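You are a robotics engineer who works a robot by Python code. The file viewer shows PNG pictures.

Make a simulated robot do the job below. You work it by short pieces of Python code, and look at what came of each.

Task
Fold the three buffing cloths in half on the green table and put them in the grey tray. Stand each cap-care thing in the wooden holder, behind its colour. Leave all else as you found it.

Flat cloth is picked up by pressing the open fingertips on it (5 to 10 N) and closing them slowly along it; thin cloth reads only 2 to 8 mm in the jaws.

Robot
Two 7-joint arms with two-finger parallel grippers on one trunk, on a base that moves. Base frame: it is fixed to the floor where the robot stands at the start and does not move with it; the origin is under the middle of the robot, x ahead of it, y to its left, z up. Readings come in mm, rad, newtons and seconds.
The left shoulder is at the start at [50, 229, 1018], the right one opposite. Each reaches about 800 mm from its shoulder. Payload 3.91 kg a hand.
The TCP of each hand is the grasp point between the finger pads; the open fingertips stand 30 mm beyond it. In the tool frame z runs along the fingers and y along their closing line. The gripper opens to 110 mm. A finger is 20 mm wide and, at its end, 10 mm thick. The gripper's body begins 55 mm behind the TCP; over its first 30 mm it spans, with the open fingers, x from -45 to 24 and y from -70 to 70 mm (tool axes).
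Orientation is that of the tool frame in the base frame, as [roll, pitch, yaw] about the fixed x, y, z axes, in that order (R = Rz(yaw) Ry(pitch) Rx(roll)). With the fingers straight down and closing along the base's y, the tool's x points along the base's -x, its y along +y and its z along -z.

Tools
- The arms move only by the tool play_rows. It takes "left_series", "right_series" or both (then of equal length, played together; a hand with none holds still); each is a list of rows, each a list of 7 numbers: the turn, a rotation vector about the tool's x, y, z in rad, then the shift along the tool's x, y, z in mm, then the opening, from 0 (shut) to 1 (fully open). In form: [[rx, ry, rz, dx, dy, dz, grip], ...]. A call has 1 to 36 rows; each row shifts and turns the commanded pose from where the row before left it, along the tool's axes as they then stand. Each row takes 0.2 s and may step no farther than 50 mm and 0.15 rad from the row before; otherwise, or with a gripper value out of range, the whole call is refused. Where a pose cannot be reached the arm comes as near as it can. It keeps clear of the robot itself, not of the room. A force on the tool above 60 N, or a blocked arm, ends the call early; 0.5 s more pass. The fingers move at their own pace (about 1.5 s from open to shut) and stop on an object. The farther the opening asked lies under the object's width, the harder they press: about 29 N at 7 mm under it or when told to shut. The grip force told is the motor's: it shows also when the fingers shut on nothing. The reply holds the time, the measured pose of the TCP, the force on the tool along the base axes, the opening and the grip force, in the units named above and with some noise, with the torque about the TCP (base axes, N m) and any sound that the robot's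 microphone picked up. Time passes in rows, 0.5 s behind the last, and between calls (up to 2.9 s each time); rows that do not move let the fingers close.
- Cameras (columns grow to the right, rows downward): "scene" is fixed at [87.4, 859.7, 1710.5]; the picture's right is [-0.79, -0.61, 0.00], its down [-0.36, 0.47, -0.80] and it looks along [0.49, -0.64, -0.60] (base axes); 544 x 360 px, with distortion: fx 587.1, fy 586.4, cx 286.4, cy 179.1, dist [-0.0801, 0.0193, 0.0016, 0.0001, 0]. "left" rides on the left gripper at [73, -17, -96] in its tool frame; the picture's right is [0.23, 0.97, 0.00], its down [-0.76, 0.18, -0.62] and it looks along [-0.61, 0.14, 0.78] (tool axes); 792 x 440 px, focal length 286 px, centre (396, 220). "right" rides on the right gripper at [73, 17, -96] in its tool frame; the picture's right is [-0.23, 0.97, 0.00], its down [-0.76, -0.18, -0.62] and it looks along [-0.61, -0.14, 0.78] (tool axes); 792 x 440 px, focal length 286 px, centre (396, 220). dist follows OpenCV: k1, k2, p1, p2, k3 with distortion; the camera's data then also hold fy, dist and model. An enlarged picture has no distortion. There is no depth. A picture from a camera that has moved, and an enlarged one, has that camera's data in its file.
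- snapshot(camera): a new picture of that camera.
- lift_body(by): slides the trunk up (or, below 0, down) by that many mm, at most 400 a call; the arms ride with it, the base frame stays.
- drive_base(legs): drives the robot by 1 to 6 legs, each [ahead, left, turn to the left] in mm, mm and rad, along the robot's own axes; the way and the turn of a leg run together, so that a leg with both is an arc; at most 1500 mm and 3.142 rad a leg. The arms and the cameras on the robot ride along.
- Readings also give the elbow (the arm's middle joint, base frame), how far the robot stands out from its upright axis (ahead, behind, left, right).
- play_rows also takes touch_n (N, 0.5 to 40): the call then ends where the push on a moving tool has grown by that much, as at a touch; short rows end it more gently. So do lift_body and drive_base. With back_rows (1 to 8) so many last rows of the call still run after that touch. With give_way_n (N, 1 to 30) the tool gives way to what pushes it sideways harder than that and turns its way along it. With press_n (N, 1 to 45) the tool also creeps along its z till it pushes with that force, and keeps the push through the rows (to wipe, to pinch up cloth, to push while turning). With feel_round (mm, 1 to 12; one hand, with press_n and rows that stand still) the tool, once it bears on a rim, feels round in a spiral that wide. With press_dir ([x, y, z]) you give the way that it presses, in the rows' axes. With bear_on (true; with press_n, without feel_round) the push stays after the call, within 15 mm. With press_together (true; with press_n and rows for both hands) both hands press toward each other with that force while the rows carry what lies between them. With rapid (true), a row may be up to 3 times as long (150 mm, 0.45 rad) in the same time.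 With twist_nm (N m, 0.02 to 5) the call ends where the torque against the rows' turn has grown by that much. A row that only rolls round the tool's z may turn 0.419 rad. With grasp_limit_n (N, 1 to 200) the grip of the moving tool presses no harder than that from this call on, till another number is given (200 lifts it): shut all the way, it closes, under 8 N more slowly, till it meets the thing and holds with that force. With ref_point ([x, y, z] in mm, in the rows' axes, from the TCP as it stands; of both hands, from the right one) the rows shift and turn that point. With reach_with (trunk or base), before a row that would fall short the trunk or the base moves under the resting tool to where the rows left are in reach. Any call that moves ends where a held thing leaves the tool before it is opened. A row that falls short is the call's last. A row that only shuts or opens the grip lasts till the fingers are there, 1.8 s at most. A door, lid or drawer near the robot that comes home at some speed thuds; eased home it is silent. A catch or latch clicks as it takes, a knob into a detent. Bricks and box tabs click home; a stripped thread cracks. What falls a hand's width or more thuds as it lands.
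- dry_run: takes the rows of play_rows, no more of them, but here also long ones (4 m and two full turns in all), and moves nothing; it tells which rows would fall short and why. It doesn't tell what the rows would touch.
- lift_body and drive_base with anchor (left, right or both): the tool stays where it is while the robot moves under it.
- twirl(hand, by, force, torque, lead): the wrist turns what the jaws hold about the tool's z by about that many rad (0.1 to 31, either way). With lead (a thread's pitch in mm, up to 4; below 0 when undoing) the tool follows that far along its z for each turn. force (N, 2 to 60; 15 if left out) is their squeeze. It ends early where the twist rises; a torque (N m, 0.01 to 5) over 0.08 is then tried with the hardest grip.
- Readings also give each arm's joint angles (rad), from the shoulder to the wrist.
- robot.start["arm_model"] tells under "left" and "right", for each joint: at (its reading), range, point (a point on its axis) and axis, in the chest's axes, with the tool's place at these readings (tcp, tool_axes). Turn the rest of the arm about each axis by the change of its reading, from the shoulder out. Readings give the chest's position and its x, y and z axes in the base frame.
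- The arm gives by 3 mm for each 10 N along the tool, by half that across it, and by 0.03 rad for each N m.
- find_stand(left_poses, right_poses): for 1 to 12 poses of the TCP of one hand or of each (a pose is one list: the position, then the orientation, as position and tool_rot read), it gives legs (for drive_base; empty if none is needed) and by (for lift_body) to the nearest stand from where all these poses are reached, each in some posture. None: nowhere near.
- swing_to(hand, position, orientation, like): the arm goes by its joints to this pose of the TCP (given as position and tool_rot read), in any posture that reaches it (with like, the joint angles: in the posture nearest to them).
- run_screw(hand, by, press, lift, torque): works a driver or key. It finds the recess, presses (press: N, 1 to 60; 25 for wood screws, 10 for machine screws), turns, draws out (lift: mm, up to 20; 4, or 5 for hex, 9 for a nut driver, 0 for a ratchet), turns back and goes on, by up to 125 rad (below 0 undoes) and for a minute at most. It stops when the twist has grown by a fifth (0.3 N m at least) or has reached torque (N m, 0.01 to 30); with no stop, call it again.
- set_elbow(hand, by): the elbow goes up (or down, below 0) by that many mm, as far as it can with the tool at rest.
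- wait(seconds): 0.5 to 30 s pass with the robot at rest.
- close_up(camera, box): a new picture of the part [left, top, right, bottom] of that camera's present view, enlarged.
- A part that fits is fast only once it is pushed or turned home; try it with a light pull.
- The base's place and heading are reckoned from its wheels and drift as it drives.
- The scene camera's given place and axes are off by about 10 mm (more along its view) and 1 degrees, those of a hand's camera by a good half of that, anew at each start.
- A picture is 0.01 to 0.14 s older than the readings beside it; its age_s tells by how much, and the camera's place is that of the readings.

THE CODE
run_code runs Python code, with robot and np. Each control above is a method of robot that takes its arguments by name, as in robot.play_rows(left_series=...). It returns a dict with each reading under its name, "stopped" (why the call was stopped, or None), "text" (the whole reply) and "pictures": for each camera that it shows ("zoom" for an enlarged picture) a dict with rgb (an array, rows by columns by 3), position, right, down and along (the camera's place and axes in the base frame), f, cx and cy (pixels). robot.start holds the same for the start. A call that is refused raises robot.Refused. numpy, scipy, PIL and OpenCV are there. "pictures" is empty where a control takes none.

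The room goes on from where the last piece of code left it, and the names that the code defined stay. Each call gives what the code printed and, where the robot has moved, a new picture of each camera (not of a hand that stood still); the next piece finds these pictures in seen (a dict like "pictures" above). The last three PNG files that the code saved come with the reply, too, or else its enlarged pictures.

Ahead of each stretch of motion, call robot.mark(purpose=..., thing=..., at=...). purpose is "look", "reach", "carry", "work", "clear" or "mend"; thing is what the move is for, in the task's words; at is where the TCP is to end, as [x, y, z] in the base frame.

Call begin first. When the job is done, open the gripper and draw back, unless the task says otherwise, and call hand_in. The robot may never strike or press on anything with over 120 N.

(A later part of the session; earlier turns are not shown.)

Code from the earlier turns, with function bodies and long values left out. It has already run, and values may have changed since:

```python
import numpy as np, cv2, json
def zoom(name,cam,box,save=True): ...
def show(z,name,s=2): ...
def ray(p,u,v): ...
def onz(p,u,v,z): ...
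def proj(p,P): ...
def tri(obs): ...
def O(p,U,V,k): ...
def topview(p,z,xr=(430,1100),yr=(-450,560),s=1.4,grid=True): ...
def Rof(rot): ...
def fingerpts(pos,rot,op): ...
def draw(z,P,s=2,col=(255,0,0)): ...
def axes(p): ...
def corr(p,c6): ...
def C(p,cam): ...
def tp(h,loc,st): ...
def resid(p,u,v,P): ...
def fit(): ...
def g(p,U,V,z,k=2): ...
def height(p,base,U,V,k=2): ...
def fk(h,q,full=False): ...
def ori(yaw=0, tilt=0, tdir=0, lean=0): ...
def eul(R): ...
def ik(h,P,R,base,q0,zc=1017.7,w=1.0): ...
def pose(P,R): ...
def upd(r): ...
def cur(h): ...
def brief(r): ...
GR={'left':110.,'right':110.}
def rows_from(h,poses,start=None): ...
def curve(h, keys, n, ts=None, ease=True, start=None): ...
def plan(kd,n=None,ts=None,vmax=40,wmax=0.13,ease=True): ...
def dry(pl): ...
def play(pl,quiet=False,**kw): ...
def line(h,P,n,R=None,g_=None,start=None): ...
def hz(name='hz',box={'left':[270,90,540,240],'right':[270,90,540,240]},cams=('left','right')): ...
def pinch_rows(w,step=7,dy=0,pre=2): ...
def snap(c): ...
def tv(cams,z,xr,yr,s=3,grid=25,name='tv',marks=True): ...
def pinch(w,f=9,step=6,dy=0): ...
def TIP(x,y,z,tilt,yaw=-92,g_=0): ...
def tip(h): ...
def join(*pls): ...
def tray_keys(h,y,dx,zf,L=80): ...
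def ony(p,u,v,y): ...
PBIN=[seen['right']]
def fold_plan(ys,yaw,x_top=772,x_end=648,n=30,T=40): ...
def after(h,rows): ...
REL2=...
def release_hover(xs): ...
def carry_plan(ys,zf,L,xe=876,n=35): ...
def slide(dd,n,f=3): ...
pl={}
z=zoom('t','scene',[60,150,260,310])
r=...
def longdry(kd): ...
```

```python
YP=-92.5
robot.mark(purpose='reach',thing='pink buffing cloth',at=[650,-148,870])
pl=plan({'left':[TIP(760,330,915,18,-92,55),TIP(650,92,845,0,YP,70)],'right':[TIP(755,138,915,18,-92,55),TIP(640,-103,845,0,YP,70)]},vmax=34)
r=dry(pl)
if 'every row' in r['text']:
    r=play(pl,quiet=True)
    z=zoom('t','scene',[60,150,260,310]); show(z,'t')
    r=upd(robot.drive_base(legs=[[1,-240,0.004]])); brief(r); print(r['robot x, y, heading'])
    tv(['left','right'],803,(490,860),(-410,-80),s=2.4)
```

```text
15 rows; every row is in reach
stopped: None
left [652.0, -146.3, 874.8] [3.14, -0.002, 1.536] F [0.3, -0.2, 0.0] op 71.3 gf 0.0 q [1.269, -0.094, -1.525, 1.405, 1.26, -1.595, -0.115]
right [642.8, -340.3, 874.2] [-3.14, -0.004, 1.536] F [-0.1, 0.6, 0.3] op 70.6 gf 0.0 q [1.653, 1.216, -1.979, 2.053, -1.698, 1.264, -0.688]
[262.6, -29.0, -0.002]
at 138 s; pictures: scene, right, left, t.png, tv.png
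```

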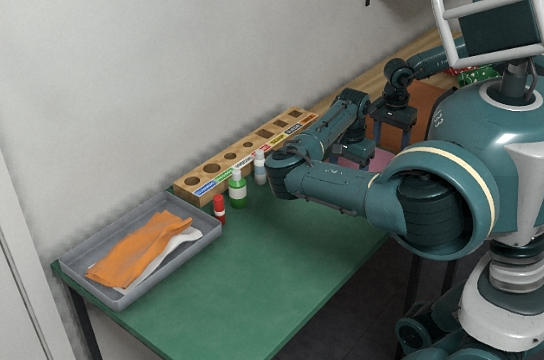

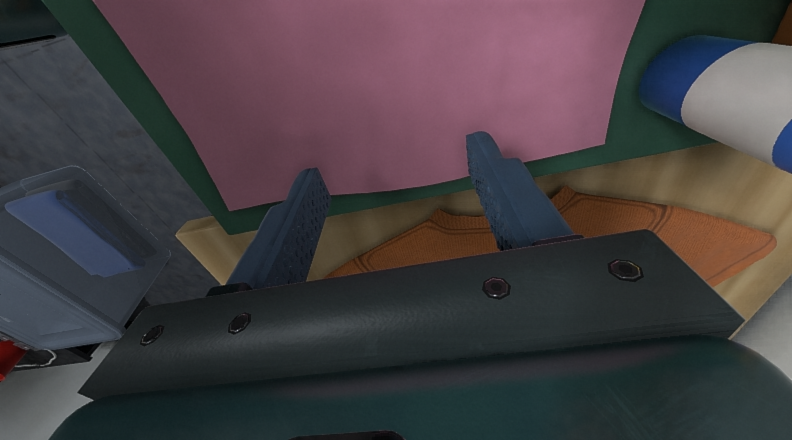

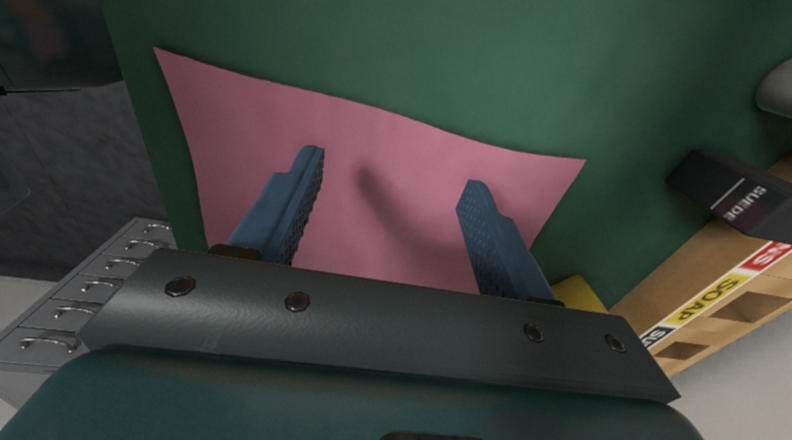

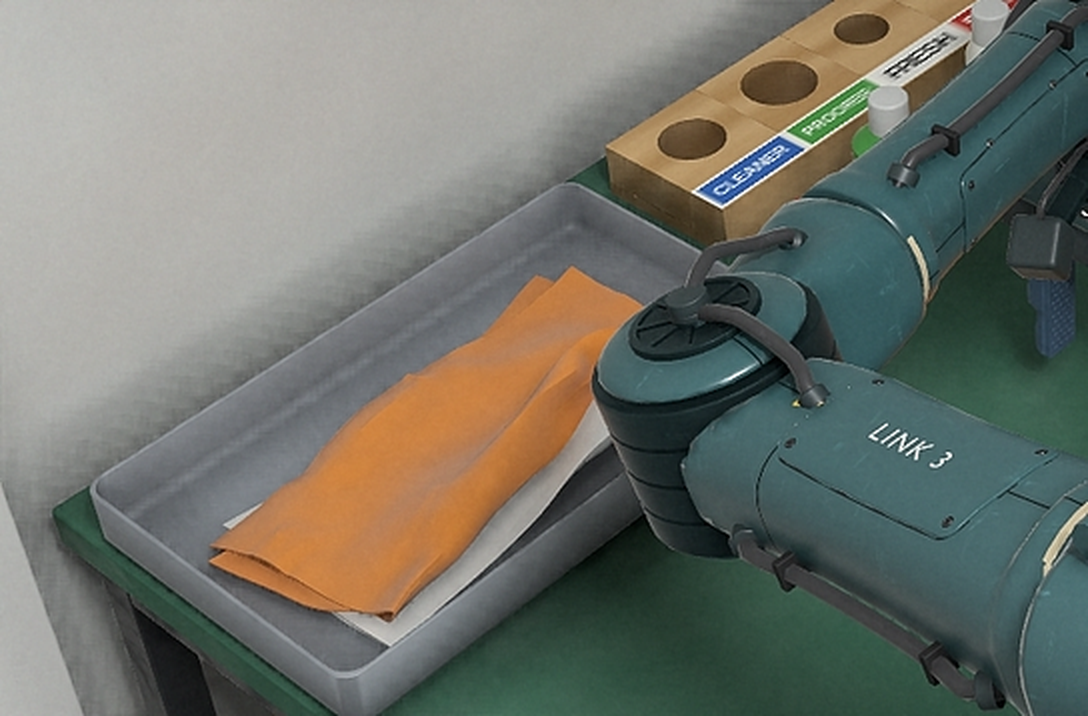

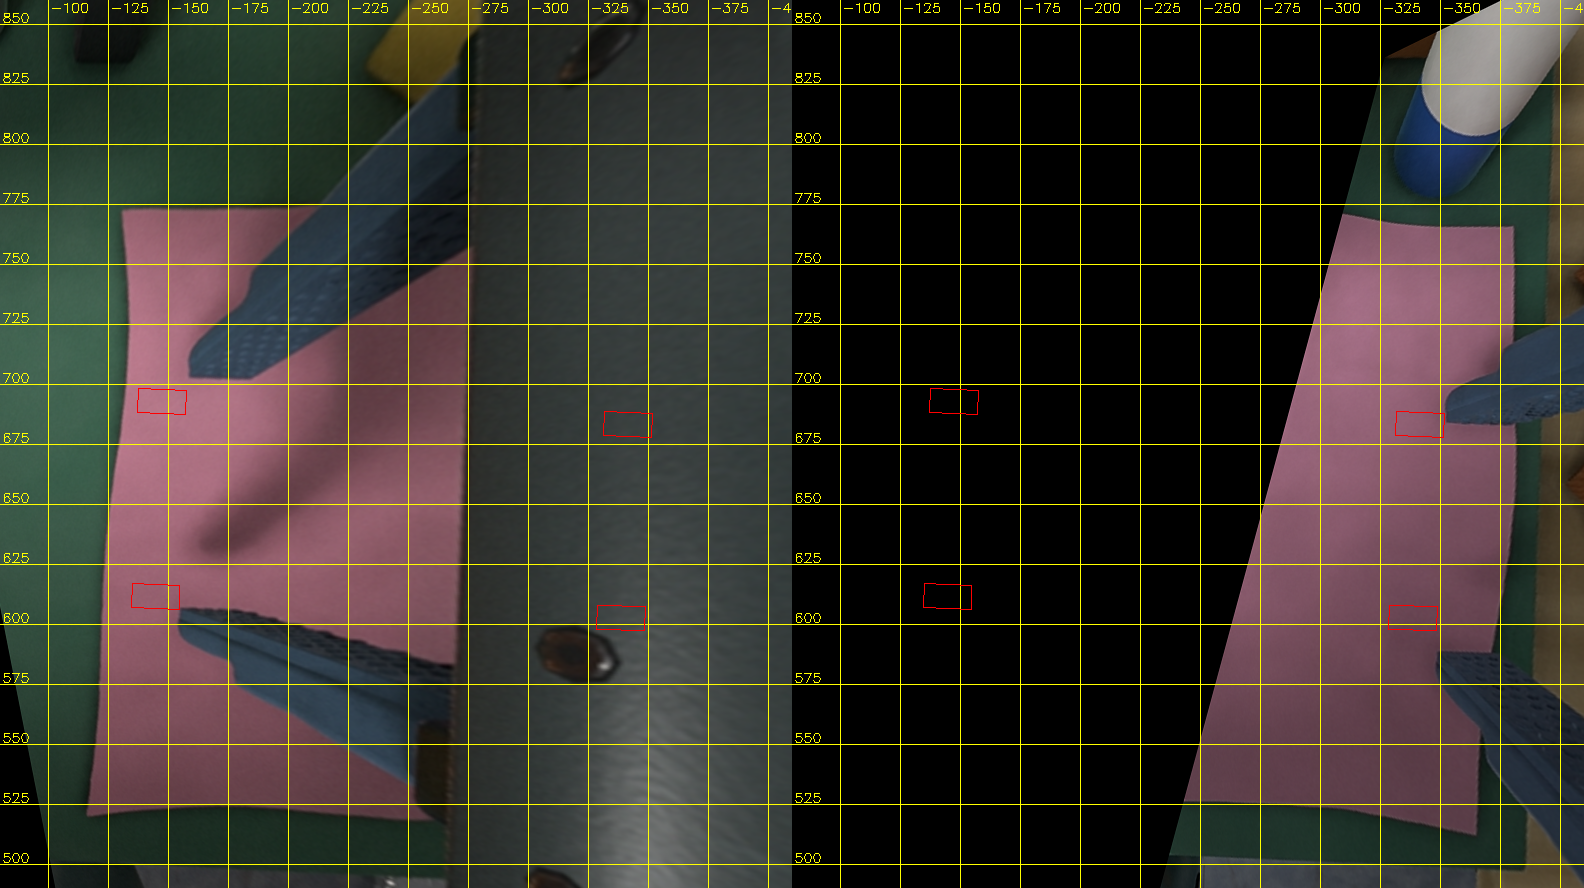

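```python
YP=-93.7
pl=plan({'left':[TIP(647.5,-152,806,0,YP,70)],'right':[TIP(637.5,-349,806,0,YP,70)]},n=5)
r=play(pl,quiet=True); print(r['left_force'],r['right_force'])
robot.mark(purpose='work',thing='pink buffing cloth',at=[647,-152,833])
r=pinch(70,f=8); hz()
tv(['left','right'],803,(490,810),(-410,-80),s=2.4)
```

```text
[0.1, 0.4, -0.3] [0.0, 0.5, 0.3]
stopped: stopped in row 7 (right hand): the held thing left the tool; the commanded pose is now the measured one
left [646.9, -153.1, 834.6] [-3.14, 0.002, 1.504] F [-0.5, 1.1, 2.4] op 38.9 gf 0.0 q [1.201, -0.119, -1.574, 1.347, 1.208, -1.529, -0.162]
right [637.3, -349.0, 834.2] [-3.134, 0.002, 1.51] F [-0.8, 1.0, 2.8] op 38.2 gf 0.5 q [1.559, 1.208, -2.007, 2.011, -1.772, 1.176, -0.667]
left joints allow a turn about the tool's z of: [2.793, -3.665]
right joints allow a turn about the tool's z of: [3.665, -2.269]
robot x, y, heading: [262.6, -29.2, -0.002]
chest position: [265.0, -28.7, 1154.1]
stopped in row 7 (right hand): the held thing left the tool; the commanded pose is now the measured one
stopped: None
left [646.7, -153.6, 834.2] [-3.14, 0.005, 1.503] F [-1.2, -0.3, 8.2] op 3.7 gf 4.0 q [1.197, -0.119, -1.573, 1.346, 1.204, -1.525, -0.168]
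right [637.8, -348.5, 834.2] [3.142, -0.002, 1.511] F [-0.3, 1.4, 8.3] op 11.7 gf 29.0 q [1.553, 1.21, -2.002, 2.011, -1.775, 1.171, -0.668]
left joints allow a turn about the tool's z of: [2.793, -3.665]
right joints allow a turn about the tool's z of: [3.665, -2.269]
robot x, y, heading: [262.6, -29.2, -0.002]
chest position: [264.5, -28.2, 1154.4]
at 150 s; pictures: scene, right, left, hz.png, tv.png
```

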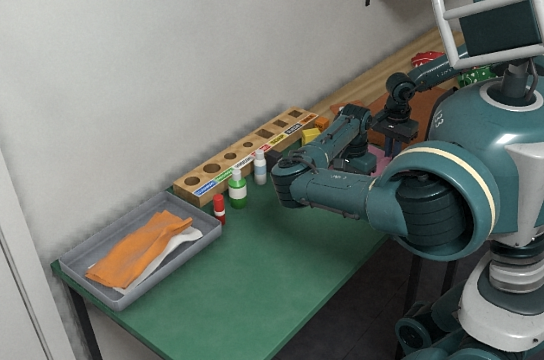

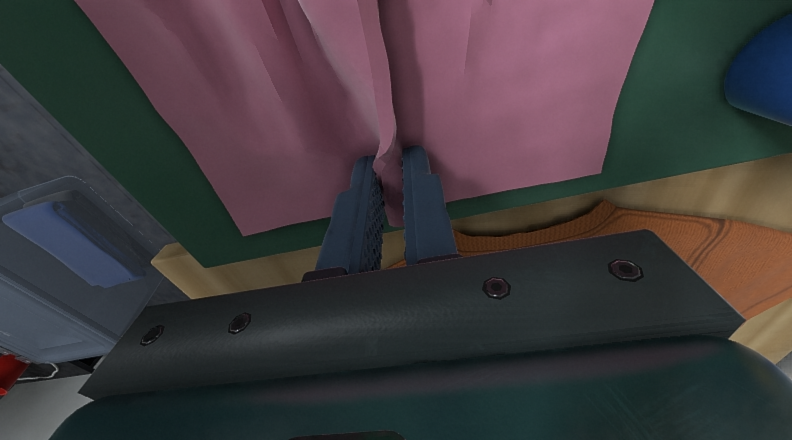

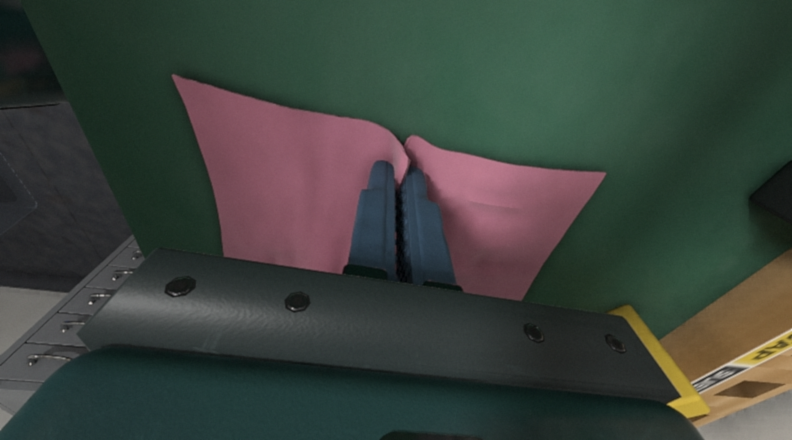

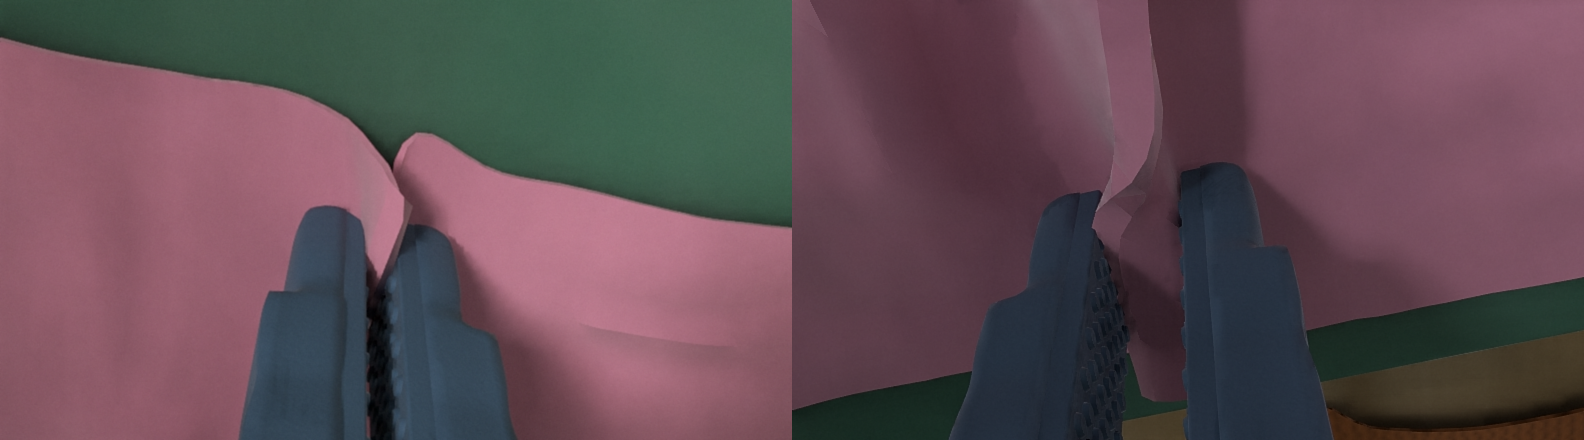

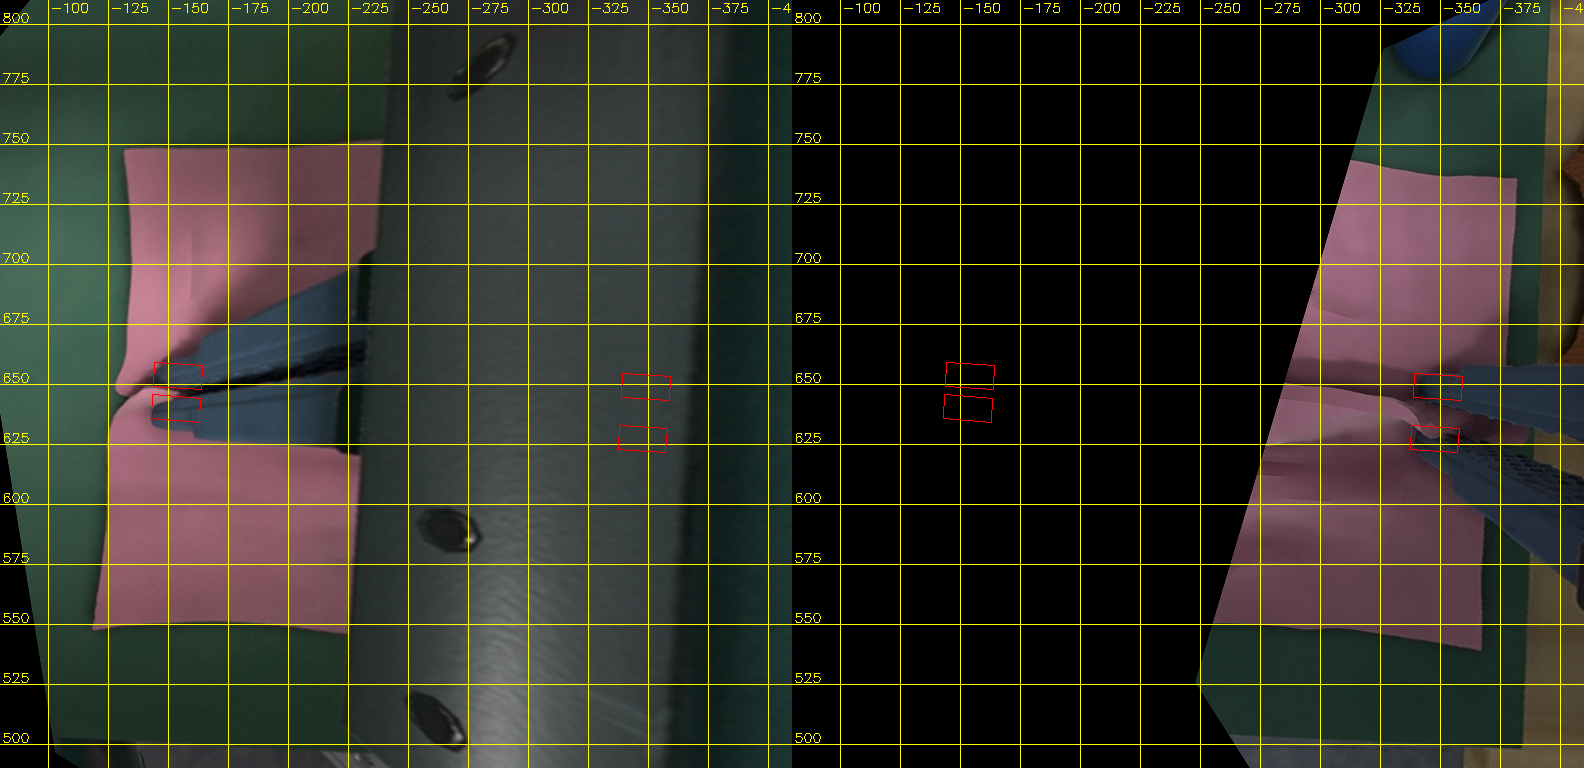

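```python
pl={}
for h in('left','right'):
    t=tip(h); pl[h+'_series']=[[0,0,0,0,0,-2.5,0]]+rows_from(h,curve(h,[TIP(t[0]+3,t[1],850,0,YP)],6))
r=play(pl); hz()
```

```text
stopped: None
left [649.9, -153.0, 879.1] [3.138, 0.0, 1.509] F [-0.2, -0.2, -0.2] op 2.5 gf 28.9 q [1.264, -0.113, -1.508, 1.396, 1.251, -1.611, -0.138]
right [641.3, -349.0, 879.7] [-3.136, 0.003, 1.503] F [0.0, 0.2, -0.1] op 9.9 gf 27.7 q [1.634, 1.244, -1.936, 2.054, -1.695, 1.299, -0.682]
left joints allow a turn about the tool's z of: [2.793, -3.316]
right joints allow a turn about the tool's z of: [3.665, -2.269]
robot x, y, heading: [262.6, -29.2, -0.002]
chest position: [265.3, -29.1, 1154.3]
at 152 s; pictures: scene, right, left, hz.png
```

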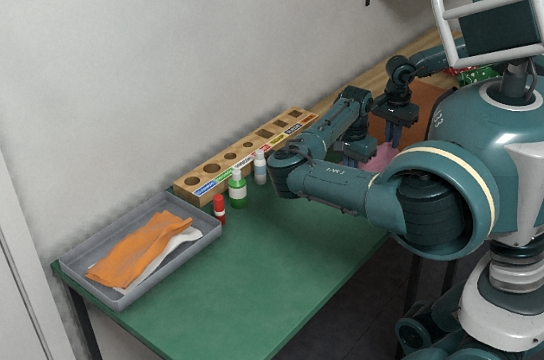

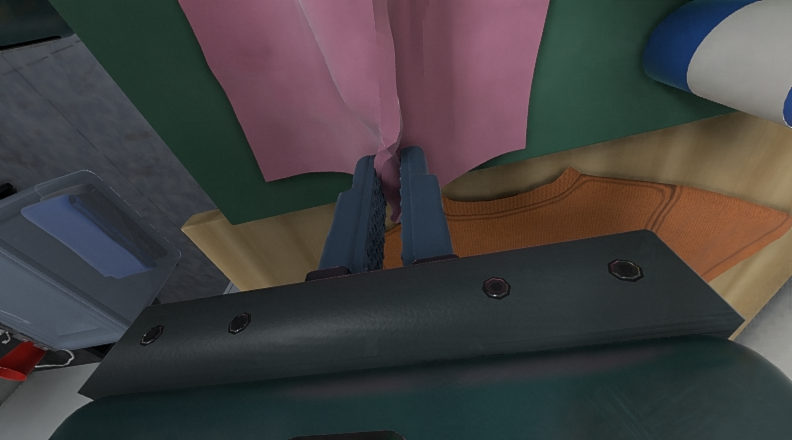

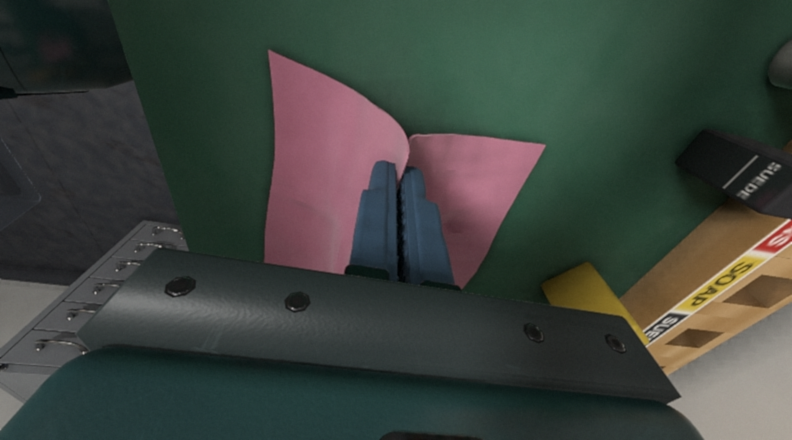

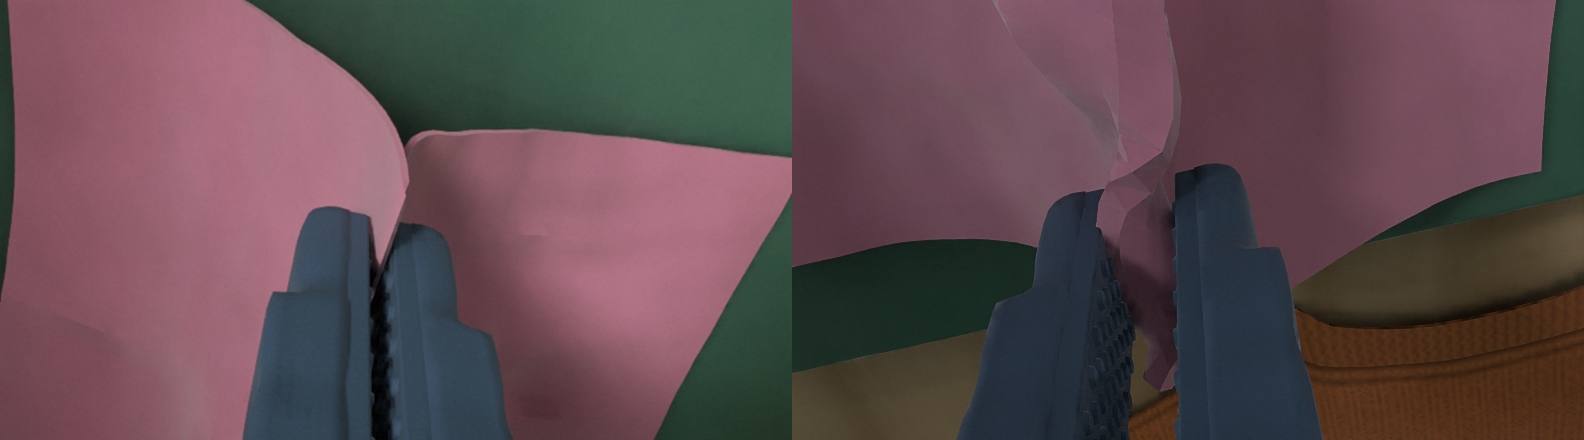

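```python
pl={}; x_top,x_end,T=750,632,35
for h,dx,y in(('left',4.5,-142),('right',-4.5,-337.5)):
    t=tip(h); k=T/40
    keys=[TIP(t[0]+15,t[1]+4,905,3*k,YP),TIP(x_top-38+dx,y,938,8*k),TIP(x_top+dx,y,924,14*k),TIP(x_top-17+dx,y,901,18*k),TIP(x_top-57+dx,y,861,26*k),TIP(x_end+30+dx,y,829,34*k),TIP(x_end+dx,y,812,T)]
    pl[h+'_series']=rows_from(h,curve(h,keys,24,ts=[.16,.32,.45,.55,.71,.86,1]))
r=dry(join(pl,{k:REL2 for k in pl}))
if 'every row' in r['text']:
    r=play(pl); hz()
    tv(['left','right'],805,(560,810),(-410,-80),s=2.4)
```

```text
30 rows; every row is in reach
stopped: None
left [620.0, -141.2, 837.1] [2.538, 0.002, 1.532] F [1.3, 0.0, 0.6] op 2.5 gf 28.6 q [1.23, -0.115, -1.845, 1.749, 0.625, -1.625, 0.363]
right [610.6, -336.8, 836.4] [2.536, 0.002, 1.538] F [0.1, 0.8, 0.6] op 9.7 gf 27.9 q [1.319, 1.443, -2.054, 2.4, -2.857, 0.967, -0.084]
left joints allow a turn about the tool's z of: [3.665, -2.967]
right joints allow a turn about the tool's z of: [3.142, -2.793]
robot x, y, heading: [262.6, -29.2, -0.002]
chest position: [265.4, -29.1, 1154.7]
at 157 s; pictures: scene, right, left, hz.png, tv.png
```

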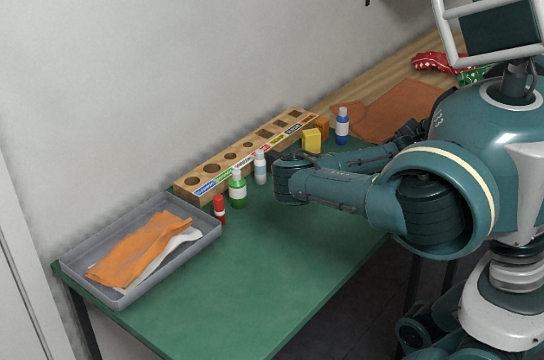

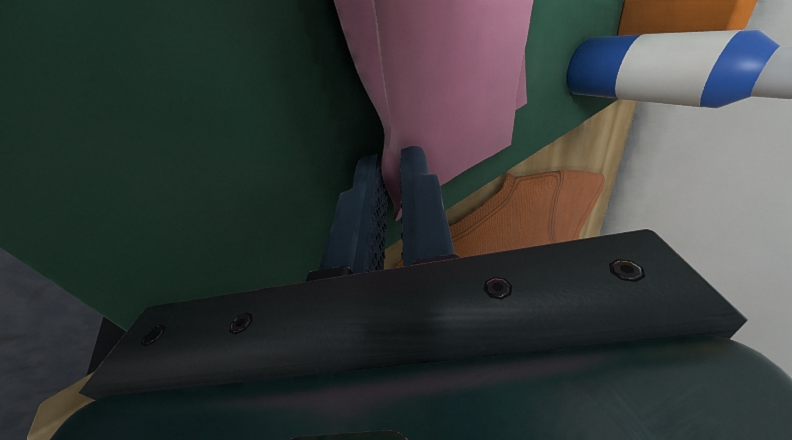

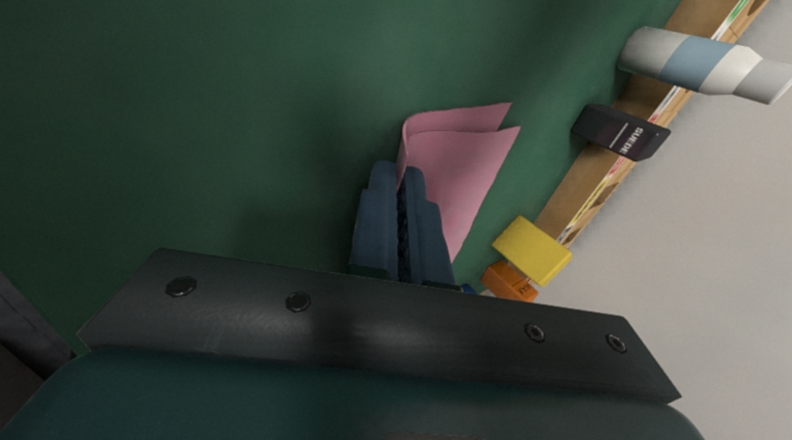

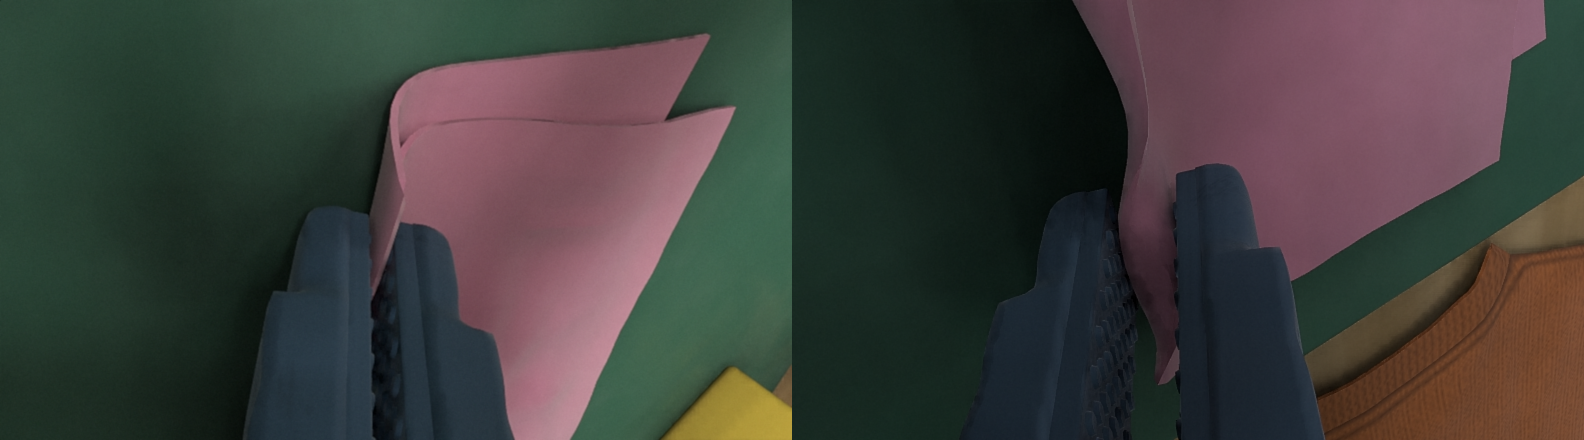

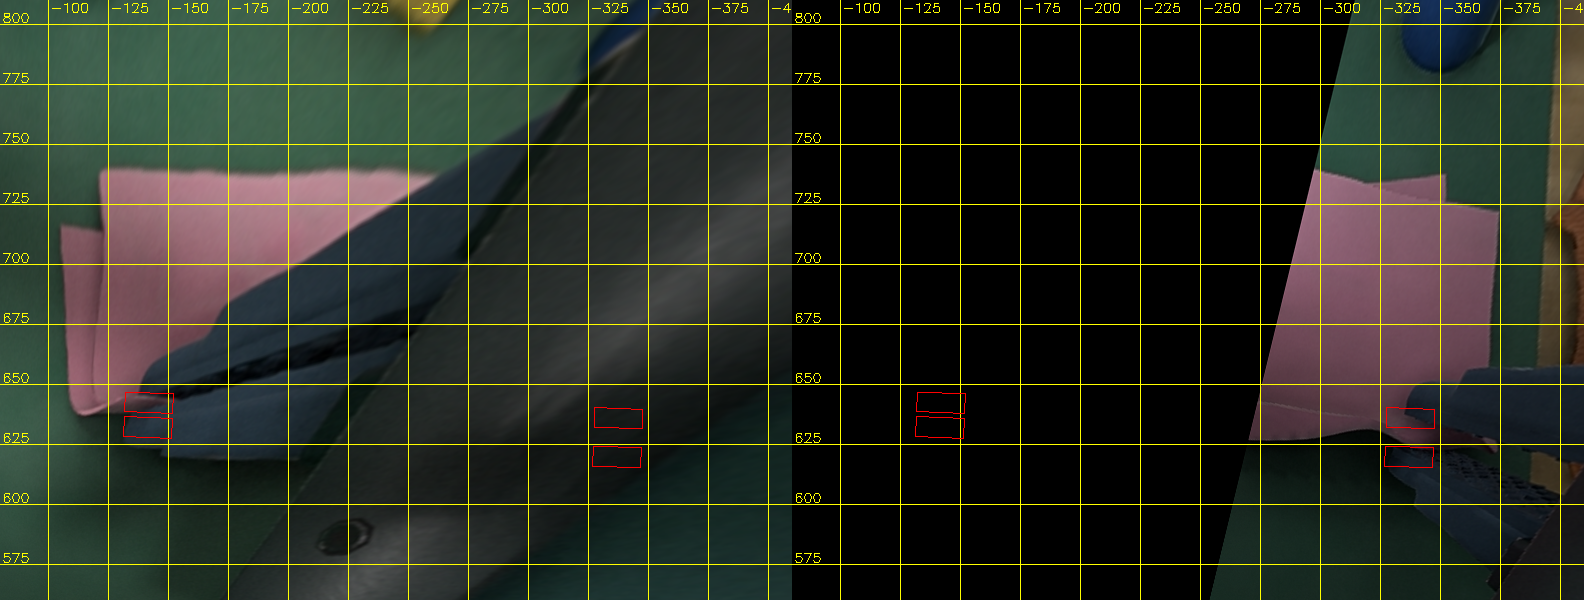

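```python
robot.mark(purpose='clear',thing='pink buffing cloth',at=[680,-146,858])
pl={}
for h,(x,y) in(('left',(684,-150)),('right',(676,-336))):
    st=after(h,REL2); GR[h]=26
    pl[h+'_series']=REL2+rows_from(h,curve(h,[TIP(x-25,y,842,15,-94,g_=30),TIP(x,y,826,0,-95,g_=30)],8,start=st),start=st)
r=dry(pl)
if 'every row' in r['text']:
    r=play(pl); hz()
    tv(['left','right'],805,(560,810),(-410,-80),s=2.4)
```

```text
14 rows; every row is in reach
stopped: None
left [683.3, -150.1, 856.0] [-3.141, -0.002, 1.487] F [-0.2, -0.2, -0.1] op 29.4 gf 0.0 q [1.239, -0.131, -1.515, 1.243, 1.229, -1.559, -0.288]
right [675.5, -335.8, 856.1] [-3.141, -0.005, 1.483] F [-0.1, 0.2, 0.5] op 28.8 gf 0.1 q [1.503, 1.127, -1.845, 1.913, -1.712, 1.26, -0.674]
left joints allow a turn about the tool's z of: [2.618, -3.665]
right joints allow a turn about the tool's z of: [3.665, -2.269]
robot x, y, heading: [262.6, -29.2, -0.002]
chest position: [265.3, -29.1, 1154.6]
at 160 s; pictures: scene, right, left, hz.png, tv.png
```

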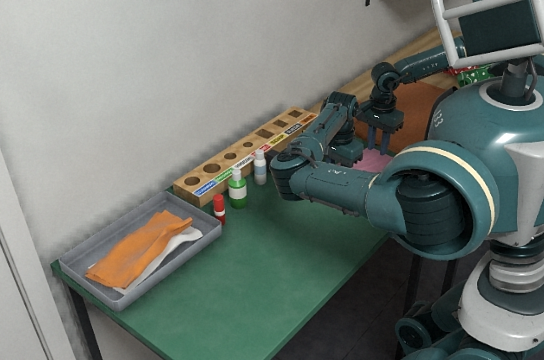

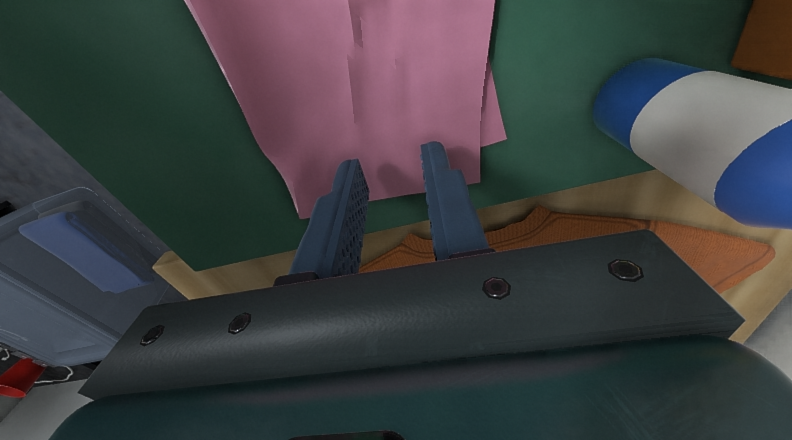

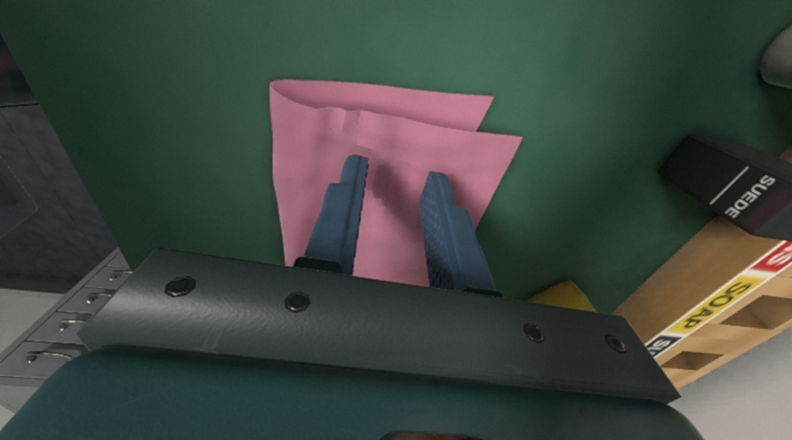

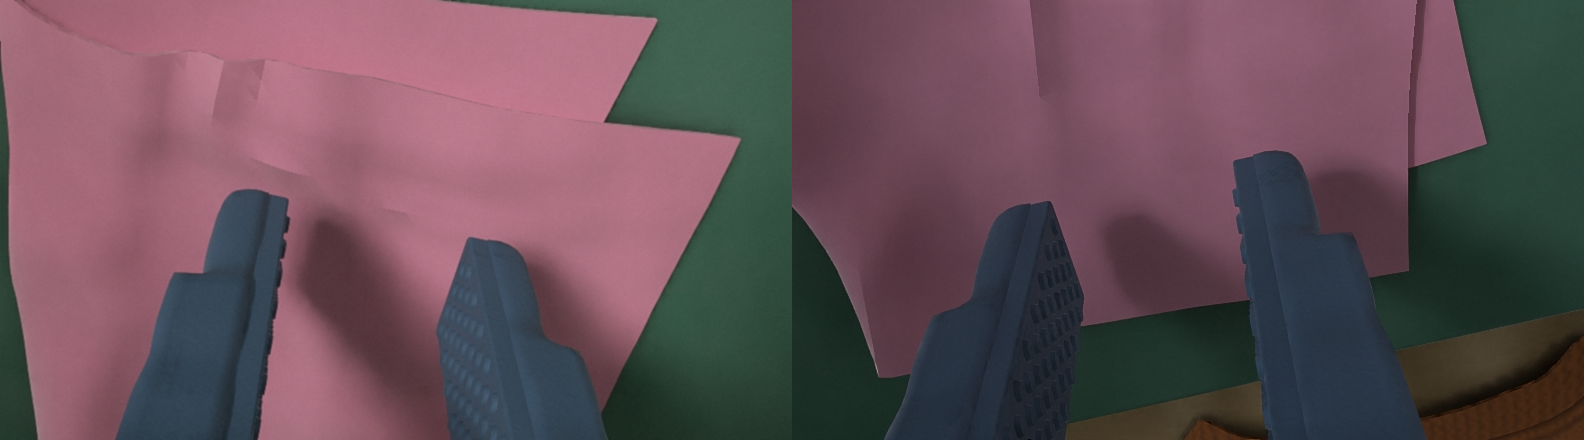

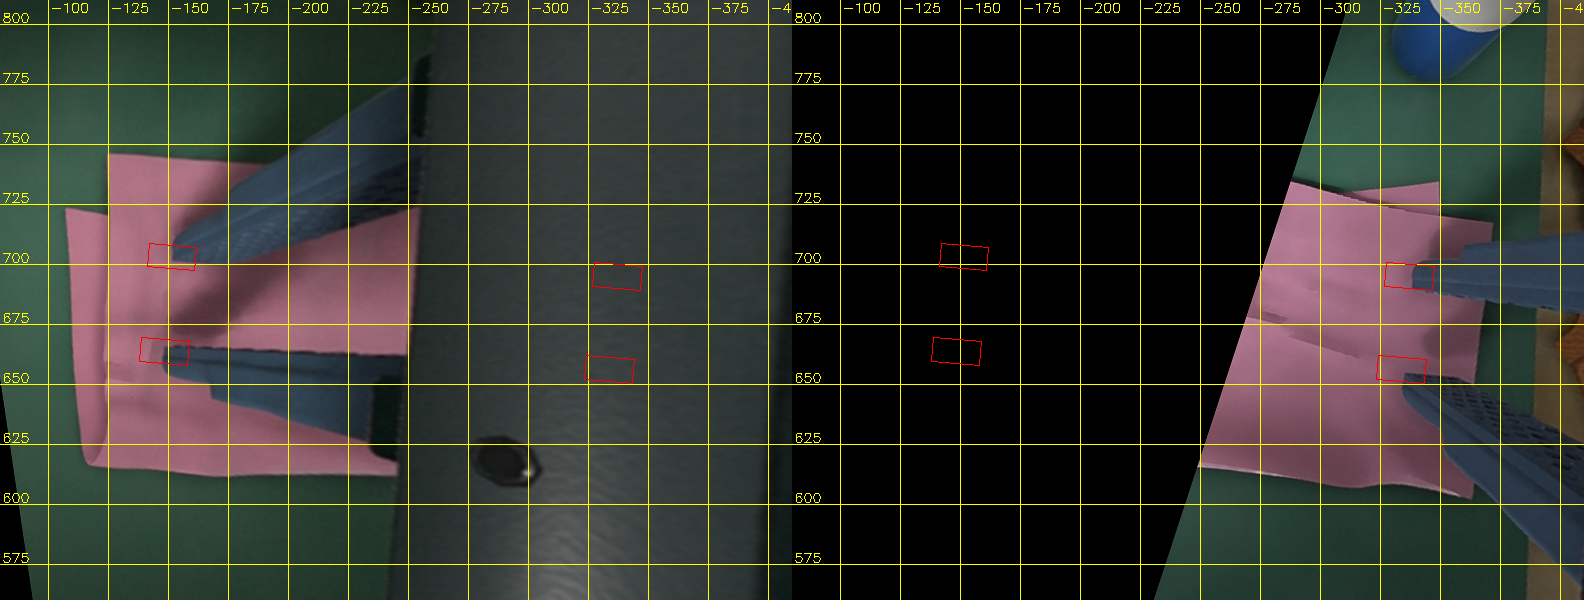

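```python
robot.mark(purpose='work',thing='pink buffing cloth',at=[670,-138,835])
pl=plan({h:[TIP(*tip(h)[:2],808,0,-95,g_=30)] for h in('left','right')},n=3)
r=play(pl,quiet=True); print(r['left_force'],r['right_force'])
pl={}
for h,d in(('left',[-13,13,0]),('right',[18,13,0])):
    P,R=cur(h); pl[h+'_series']=[[0,0,0,0,0,0,30/110]]*3+rows_from(h,curve(h,[(P+d,ori(-86),30)],8,ease=False))
r=play(pl,press_n=3); hz()
tv(['left','right'],805,(560,810),(-410,-80),s=2.4)
```

```text
[0.0, -0.3, 0.1] [-0.3, 0.3, 0.3]
stopped: None
left [670.1, -136.8, 835.6] [3.14, 0.0, 1.641] F [1.1, -1.2, 2.6] op 29.2 gf 0.0 q [1.183, -0.079, -1.525, 1.325, 1.176, -1.548, -0.103]
right [692.7, -323.1, 835.5] [-3.137, 0.005, 1.635] F [-1.1, -0.7, 2.9] op 28.8 gf 0.0 q [1.461, 1.035, -1.848, 1.822, -1.726, 1.232, -0.813]
left joints allow a turn about the tool's z of: [2.967, -3.491]
right joints allow a turn about the tool's z of: [3.84, -2.094]
robot x, y, heading: [262.6, -29.2, -0.002]
chest position: [265.0, -29.1, 1154.6]
at 164 s; pictures: scene, right, left, hz.png, tv.png
```

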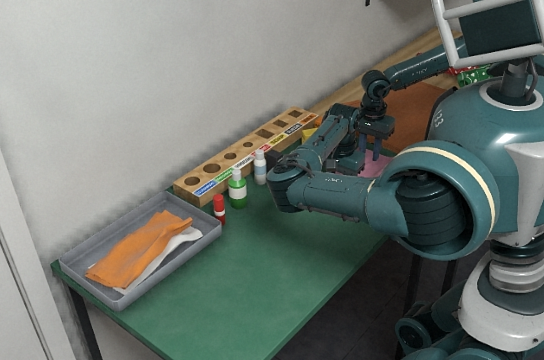

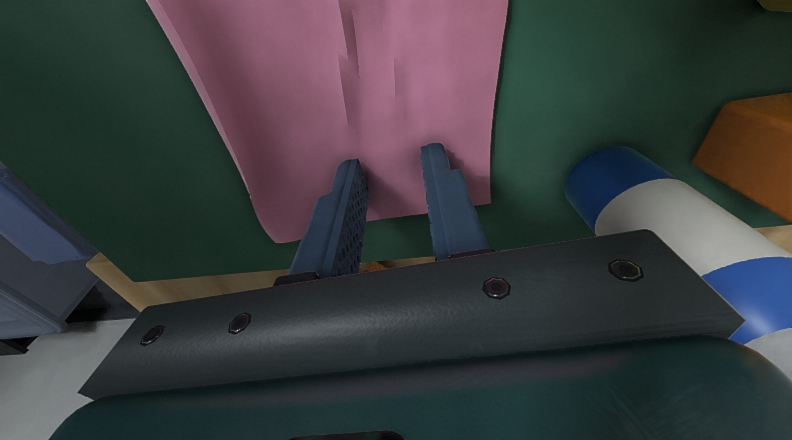

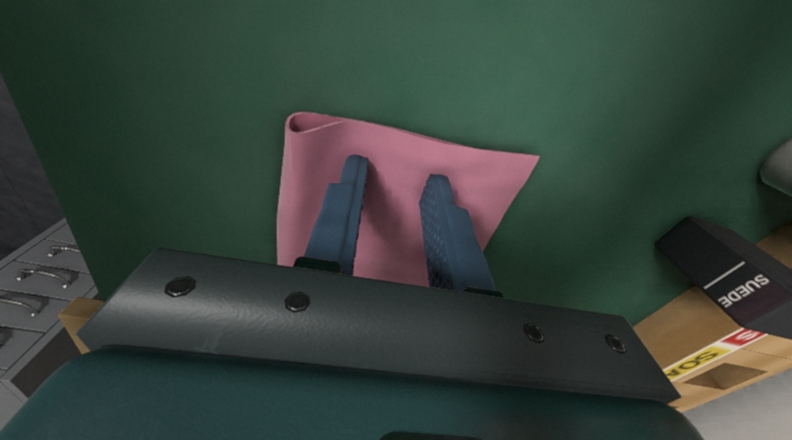

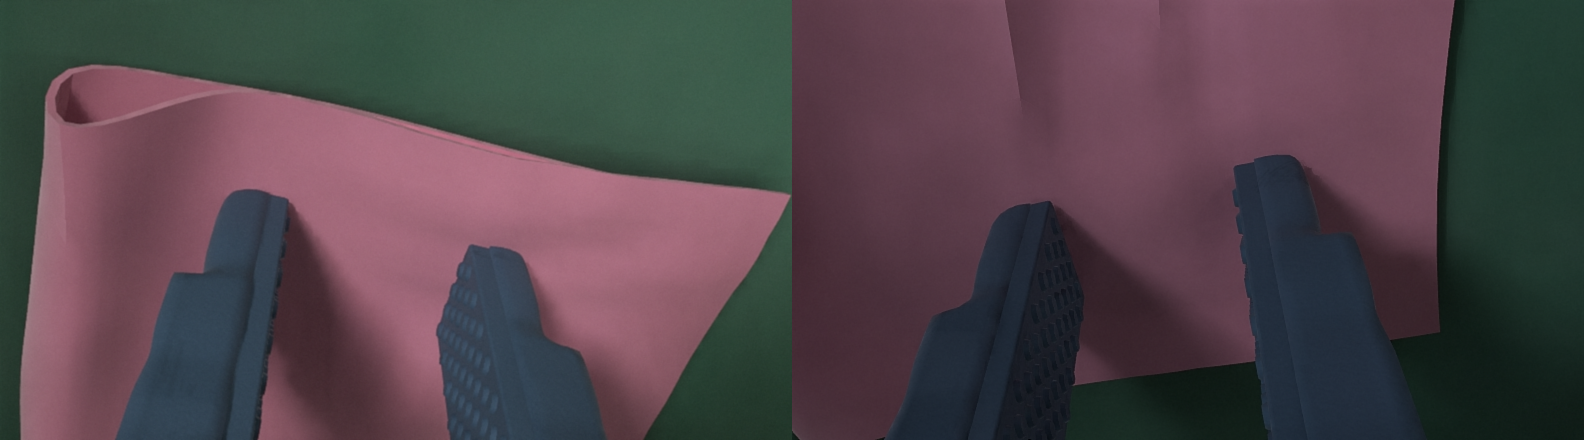

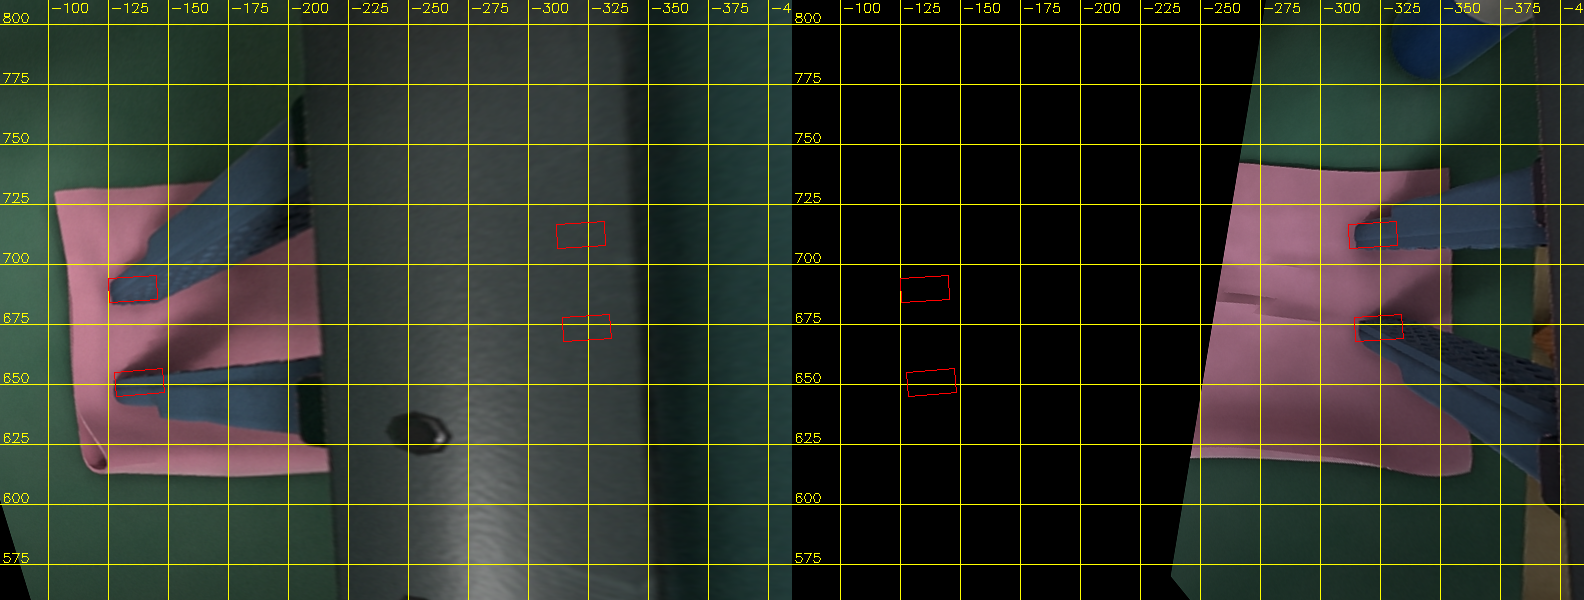

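```python
robot.mark(purpose='reach',thing='folded pink buffing cloth',at=[650,-139,835])
pl={}
for h,(x,y) in(('left',(629,-139)),('right',(634,-328))):
    t=tip(h); pl[h+'_series']=rows_from(h,curve(h,[TIP(t[0]-2,t[1],826,1,-86.5,34),TIP(x+6,y,834,4,-88,44),TIP(x,y,822,5,-88,44),TIP(x,y,808,5,-88,44)],11))
r=play(pl); hz('h0')
```

```text
stopped: None
left [627.4, -138.6, 836.4] [3.056, 0.0, 1.607] F [0.1, 0.0, -0.2] op 44.4 gf 0.1 q [1.166, -0.061, -1.576, 1.529, 1.082, -1.578, 0.058]
right [632.2, -328.2, 837.0] [3.056, -0.007, 1.613] F [-0.1, 0.5, 0.3] op 43.7 gf 0.1 q [1.421, 1.236, -1.859, 2.114, -1.915, 1.175, -0.656]
left joints allow a turn about the tool's z of: [3.142, -3.491]
right joints allow a turn about the tool's z of: [3.665, -2.269]
robot x, y, heading: [262.6, -29.2, -0.002]
chest position: [265.3, -29.1, 1154.6]
at 167 s; pictures: scene, right, left, h0.png
```

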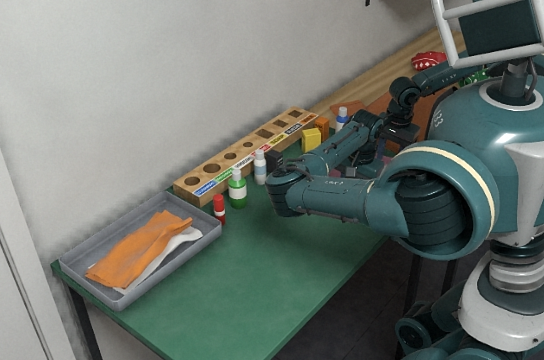

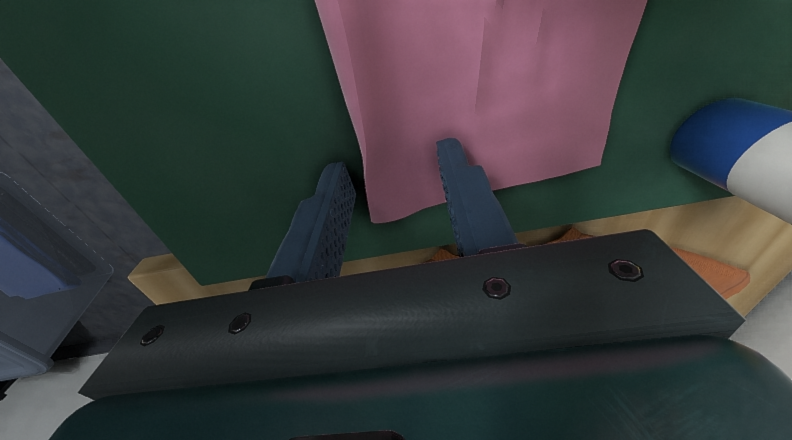

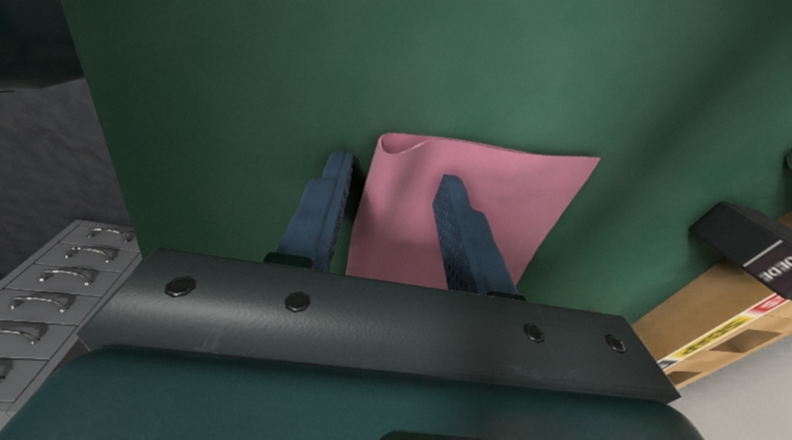

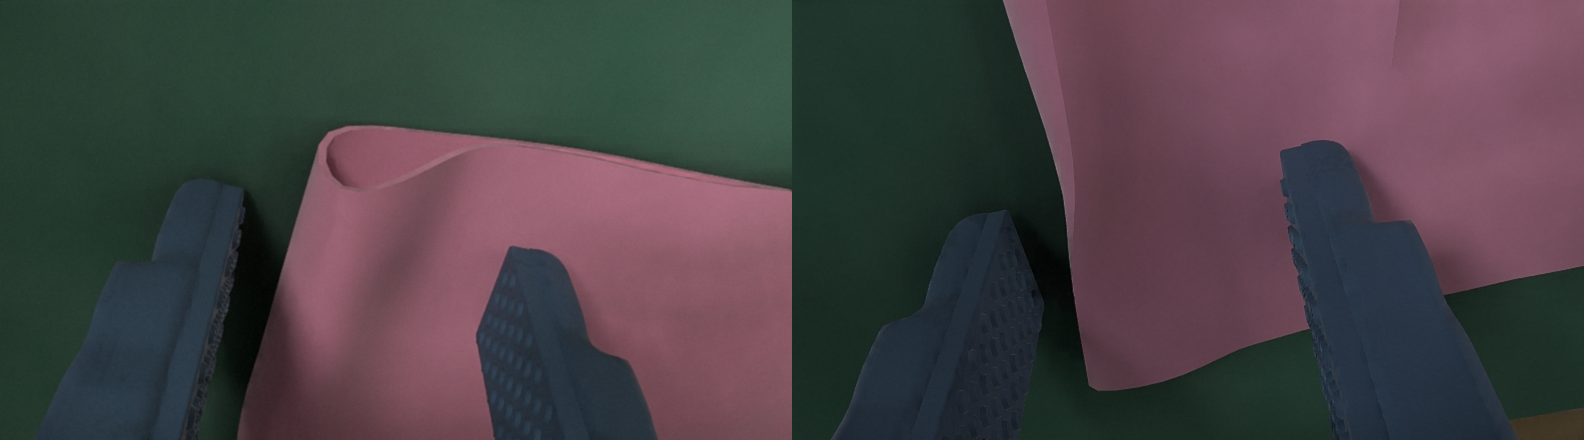

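```python
r=pinch(44,f=8,step=6,dy=21); hz()
tv(['left','right'],805,(560,810),(-410,-80),s=2.4)
```

```text
stopped: None
left [646.2, -139.4, 834.3] [3.058, 0.002, 1.604] F [-6.0, 0.1, 8.4] op 4.4 gf 5.8 q [1.171, -0.068, -1.566, 1.454, 1.091, -1.555, -0.01]
right [652.1, -326.2, 834.5] [3.056, -0.003, 1.609] F [-4.6, 1.5, 6.9] op 8.1 gf 27.2 q [1.414, 1.178, -1.843, 2.035, -1.888, 1.173, -0.677]
left joints allow a turn about the tool's z of: [2.967, -3.491]
right joints allow a turn about the tool's z of: [3.665, -2.269]
robot x, y, heading: [262.5, -29.2, -0.002]
chest position: [264.1, -28.6, 1154.7]
at 169 s; pictures: scene, right, left, hz.png, tv.png
```

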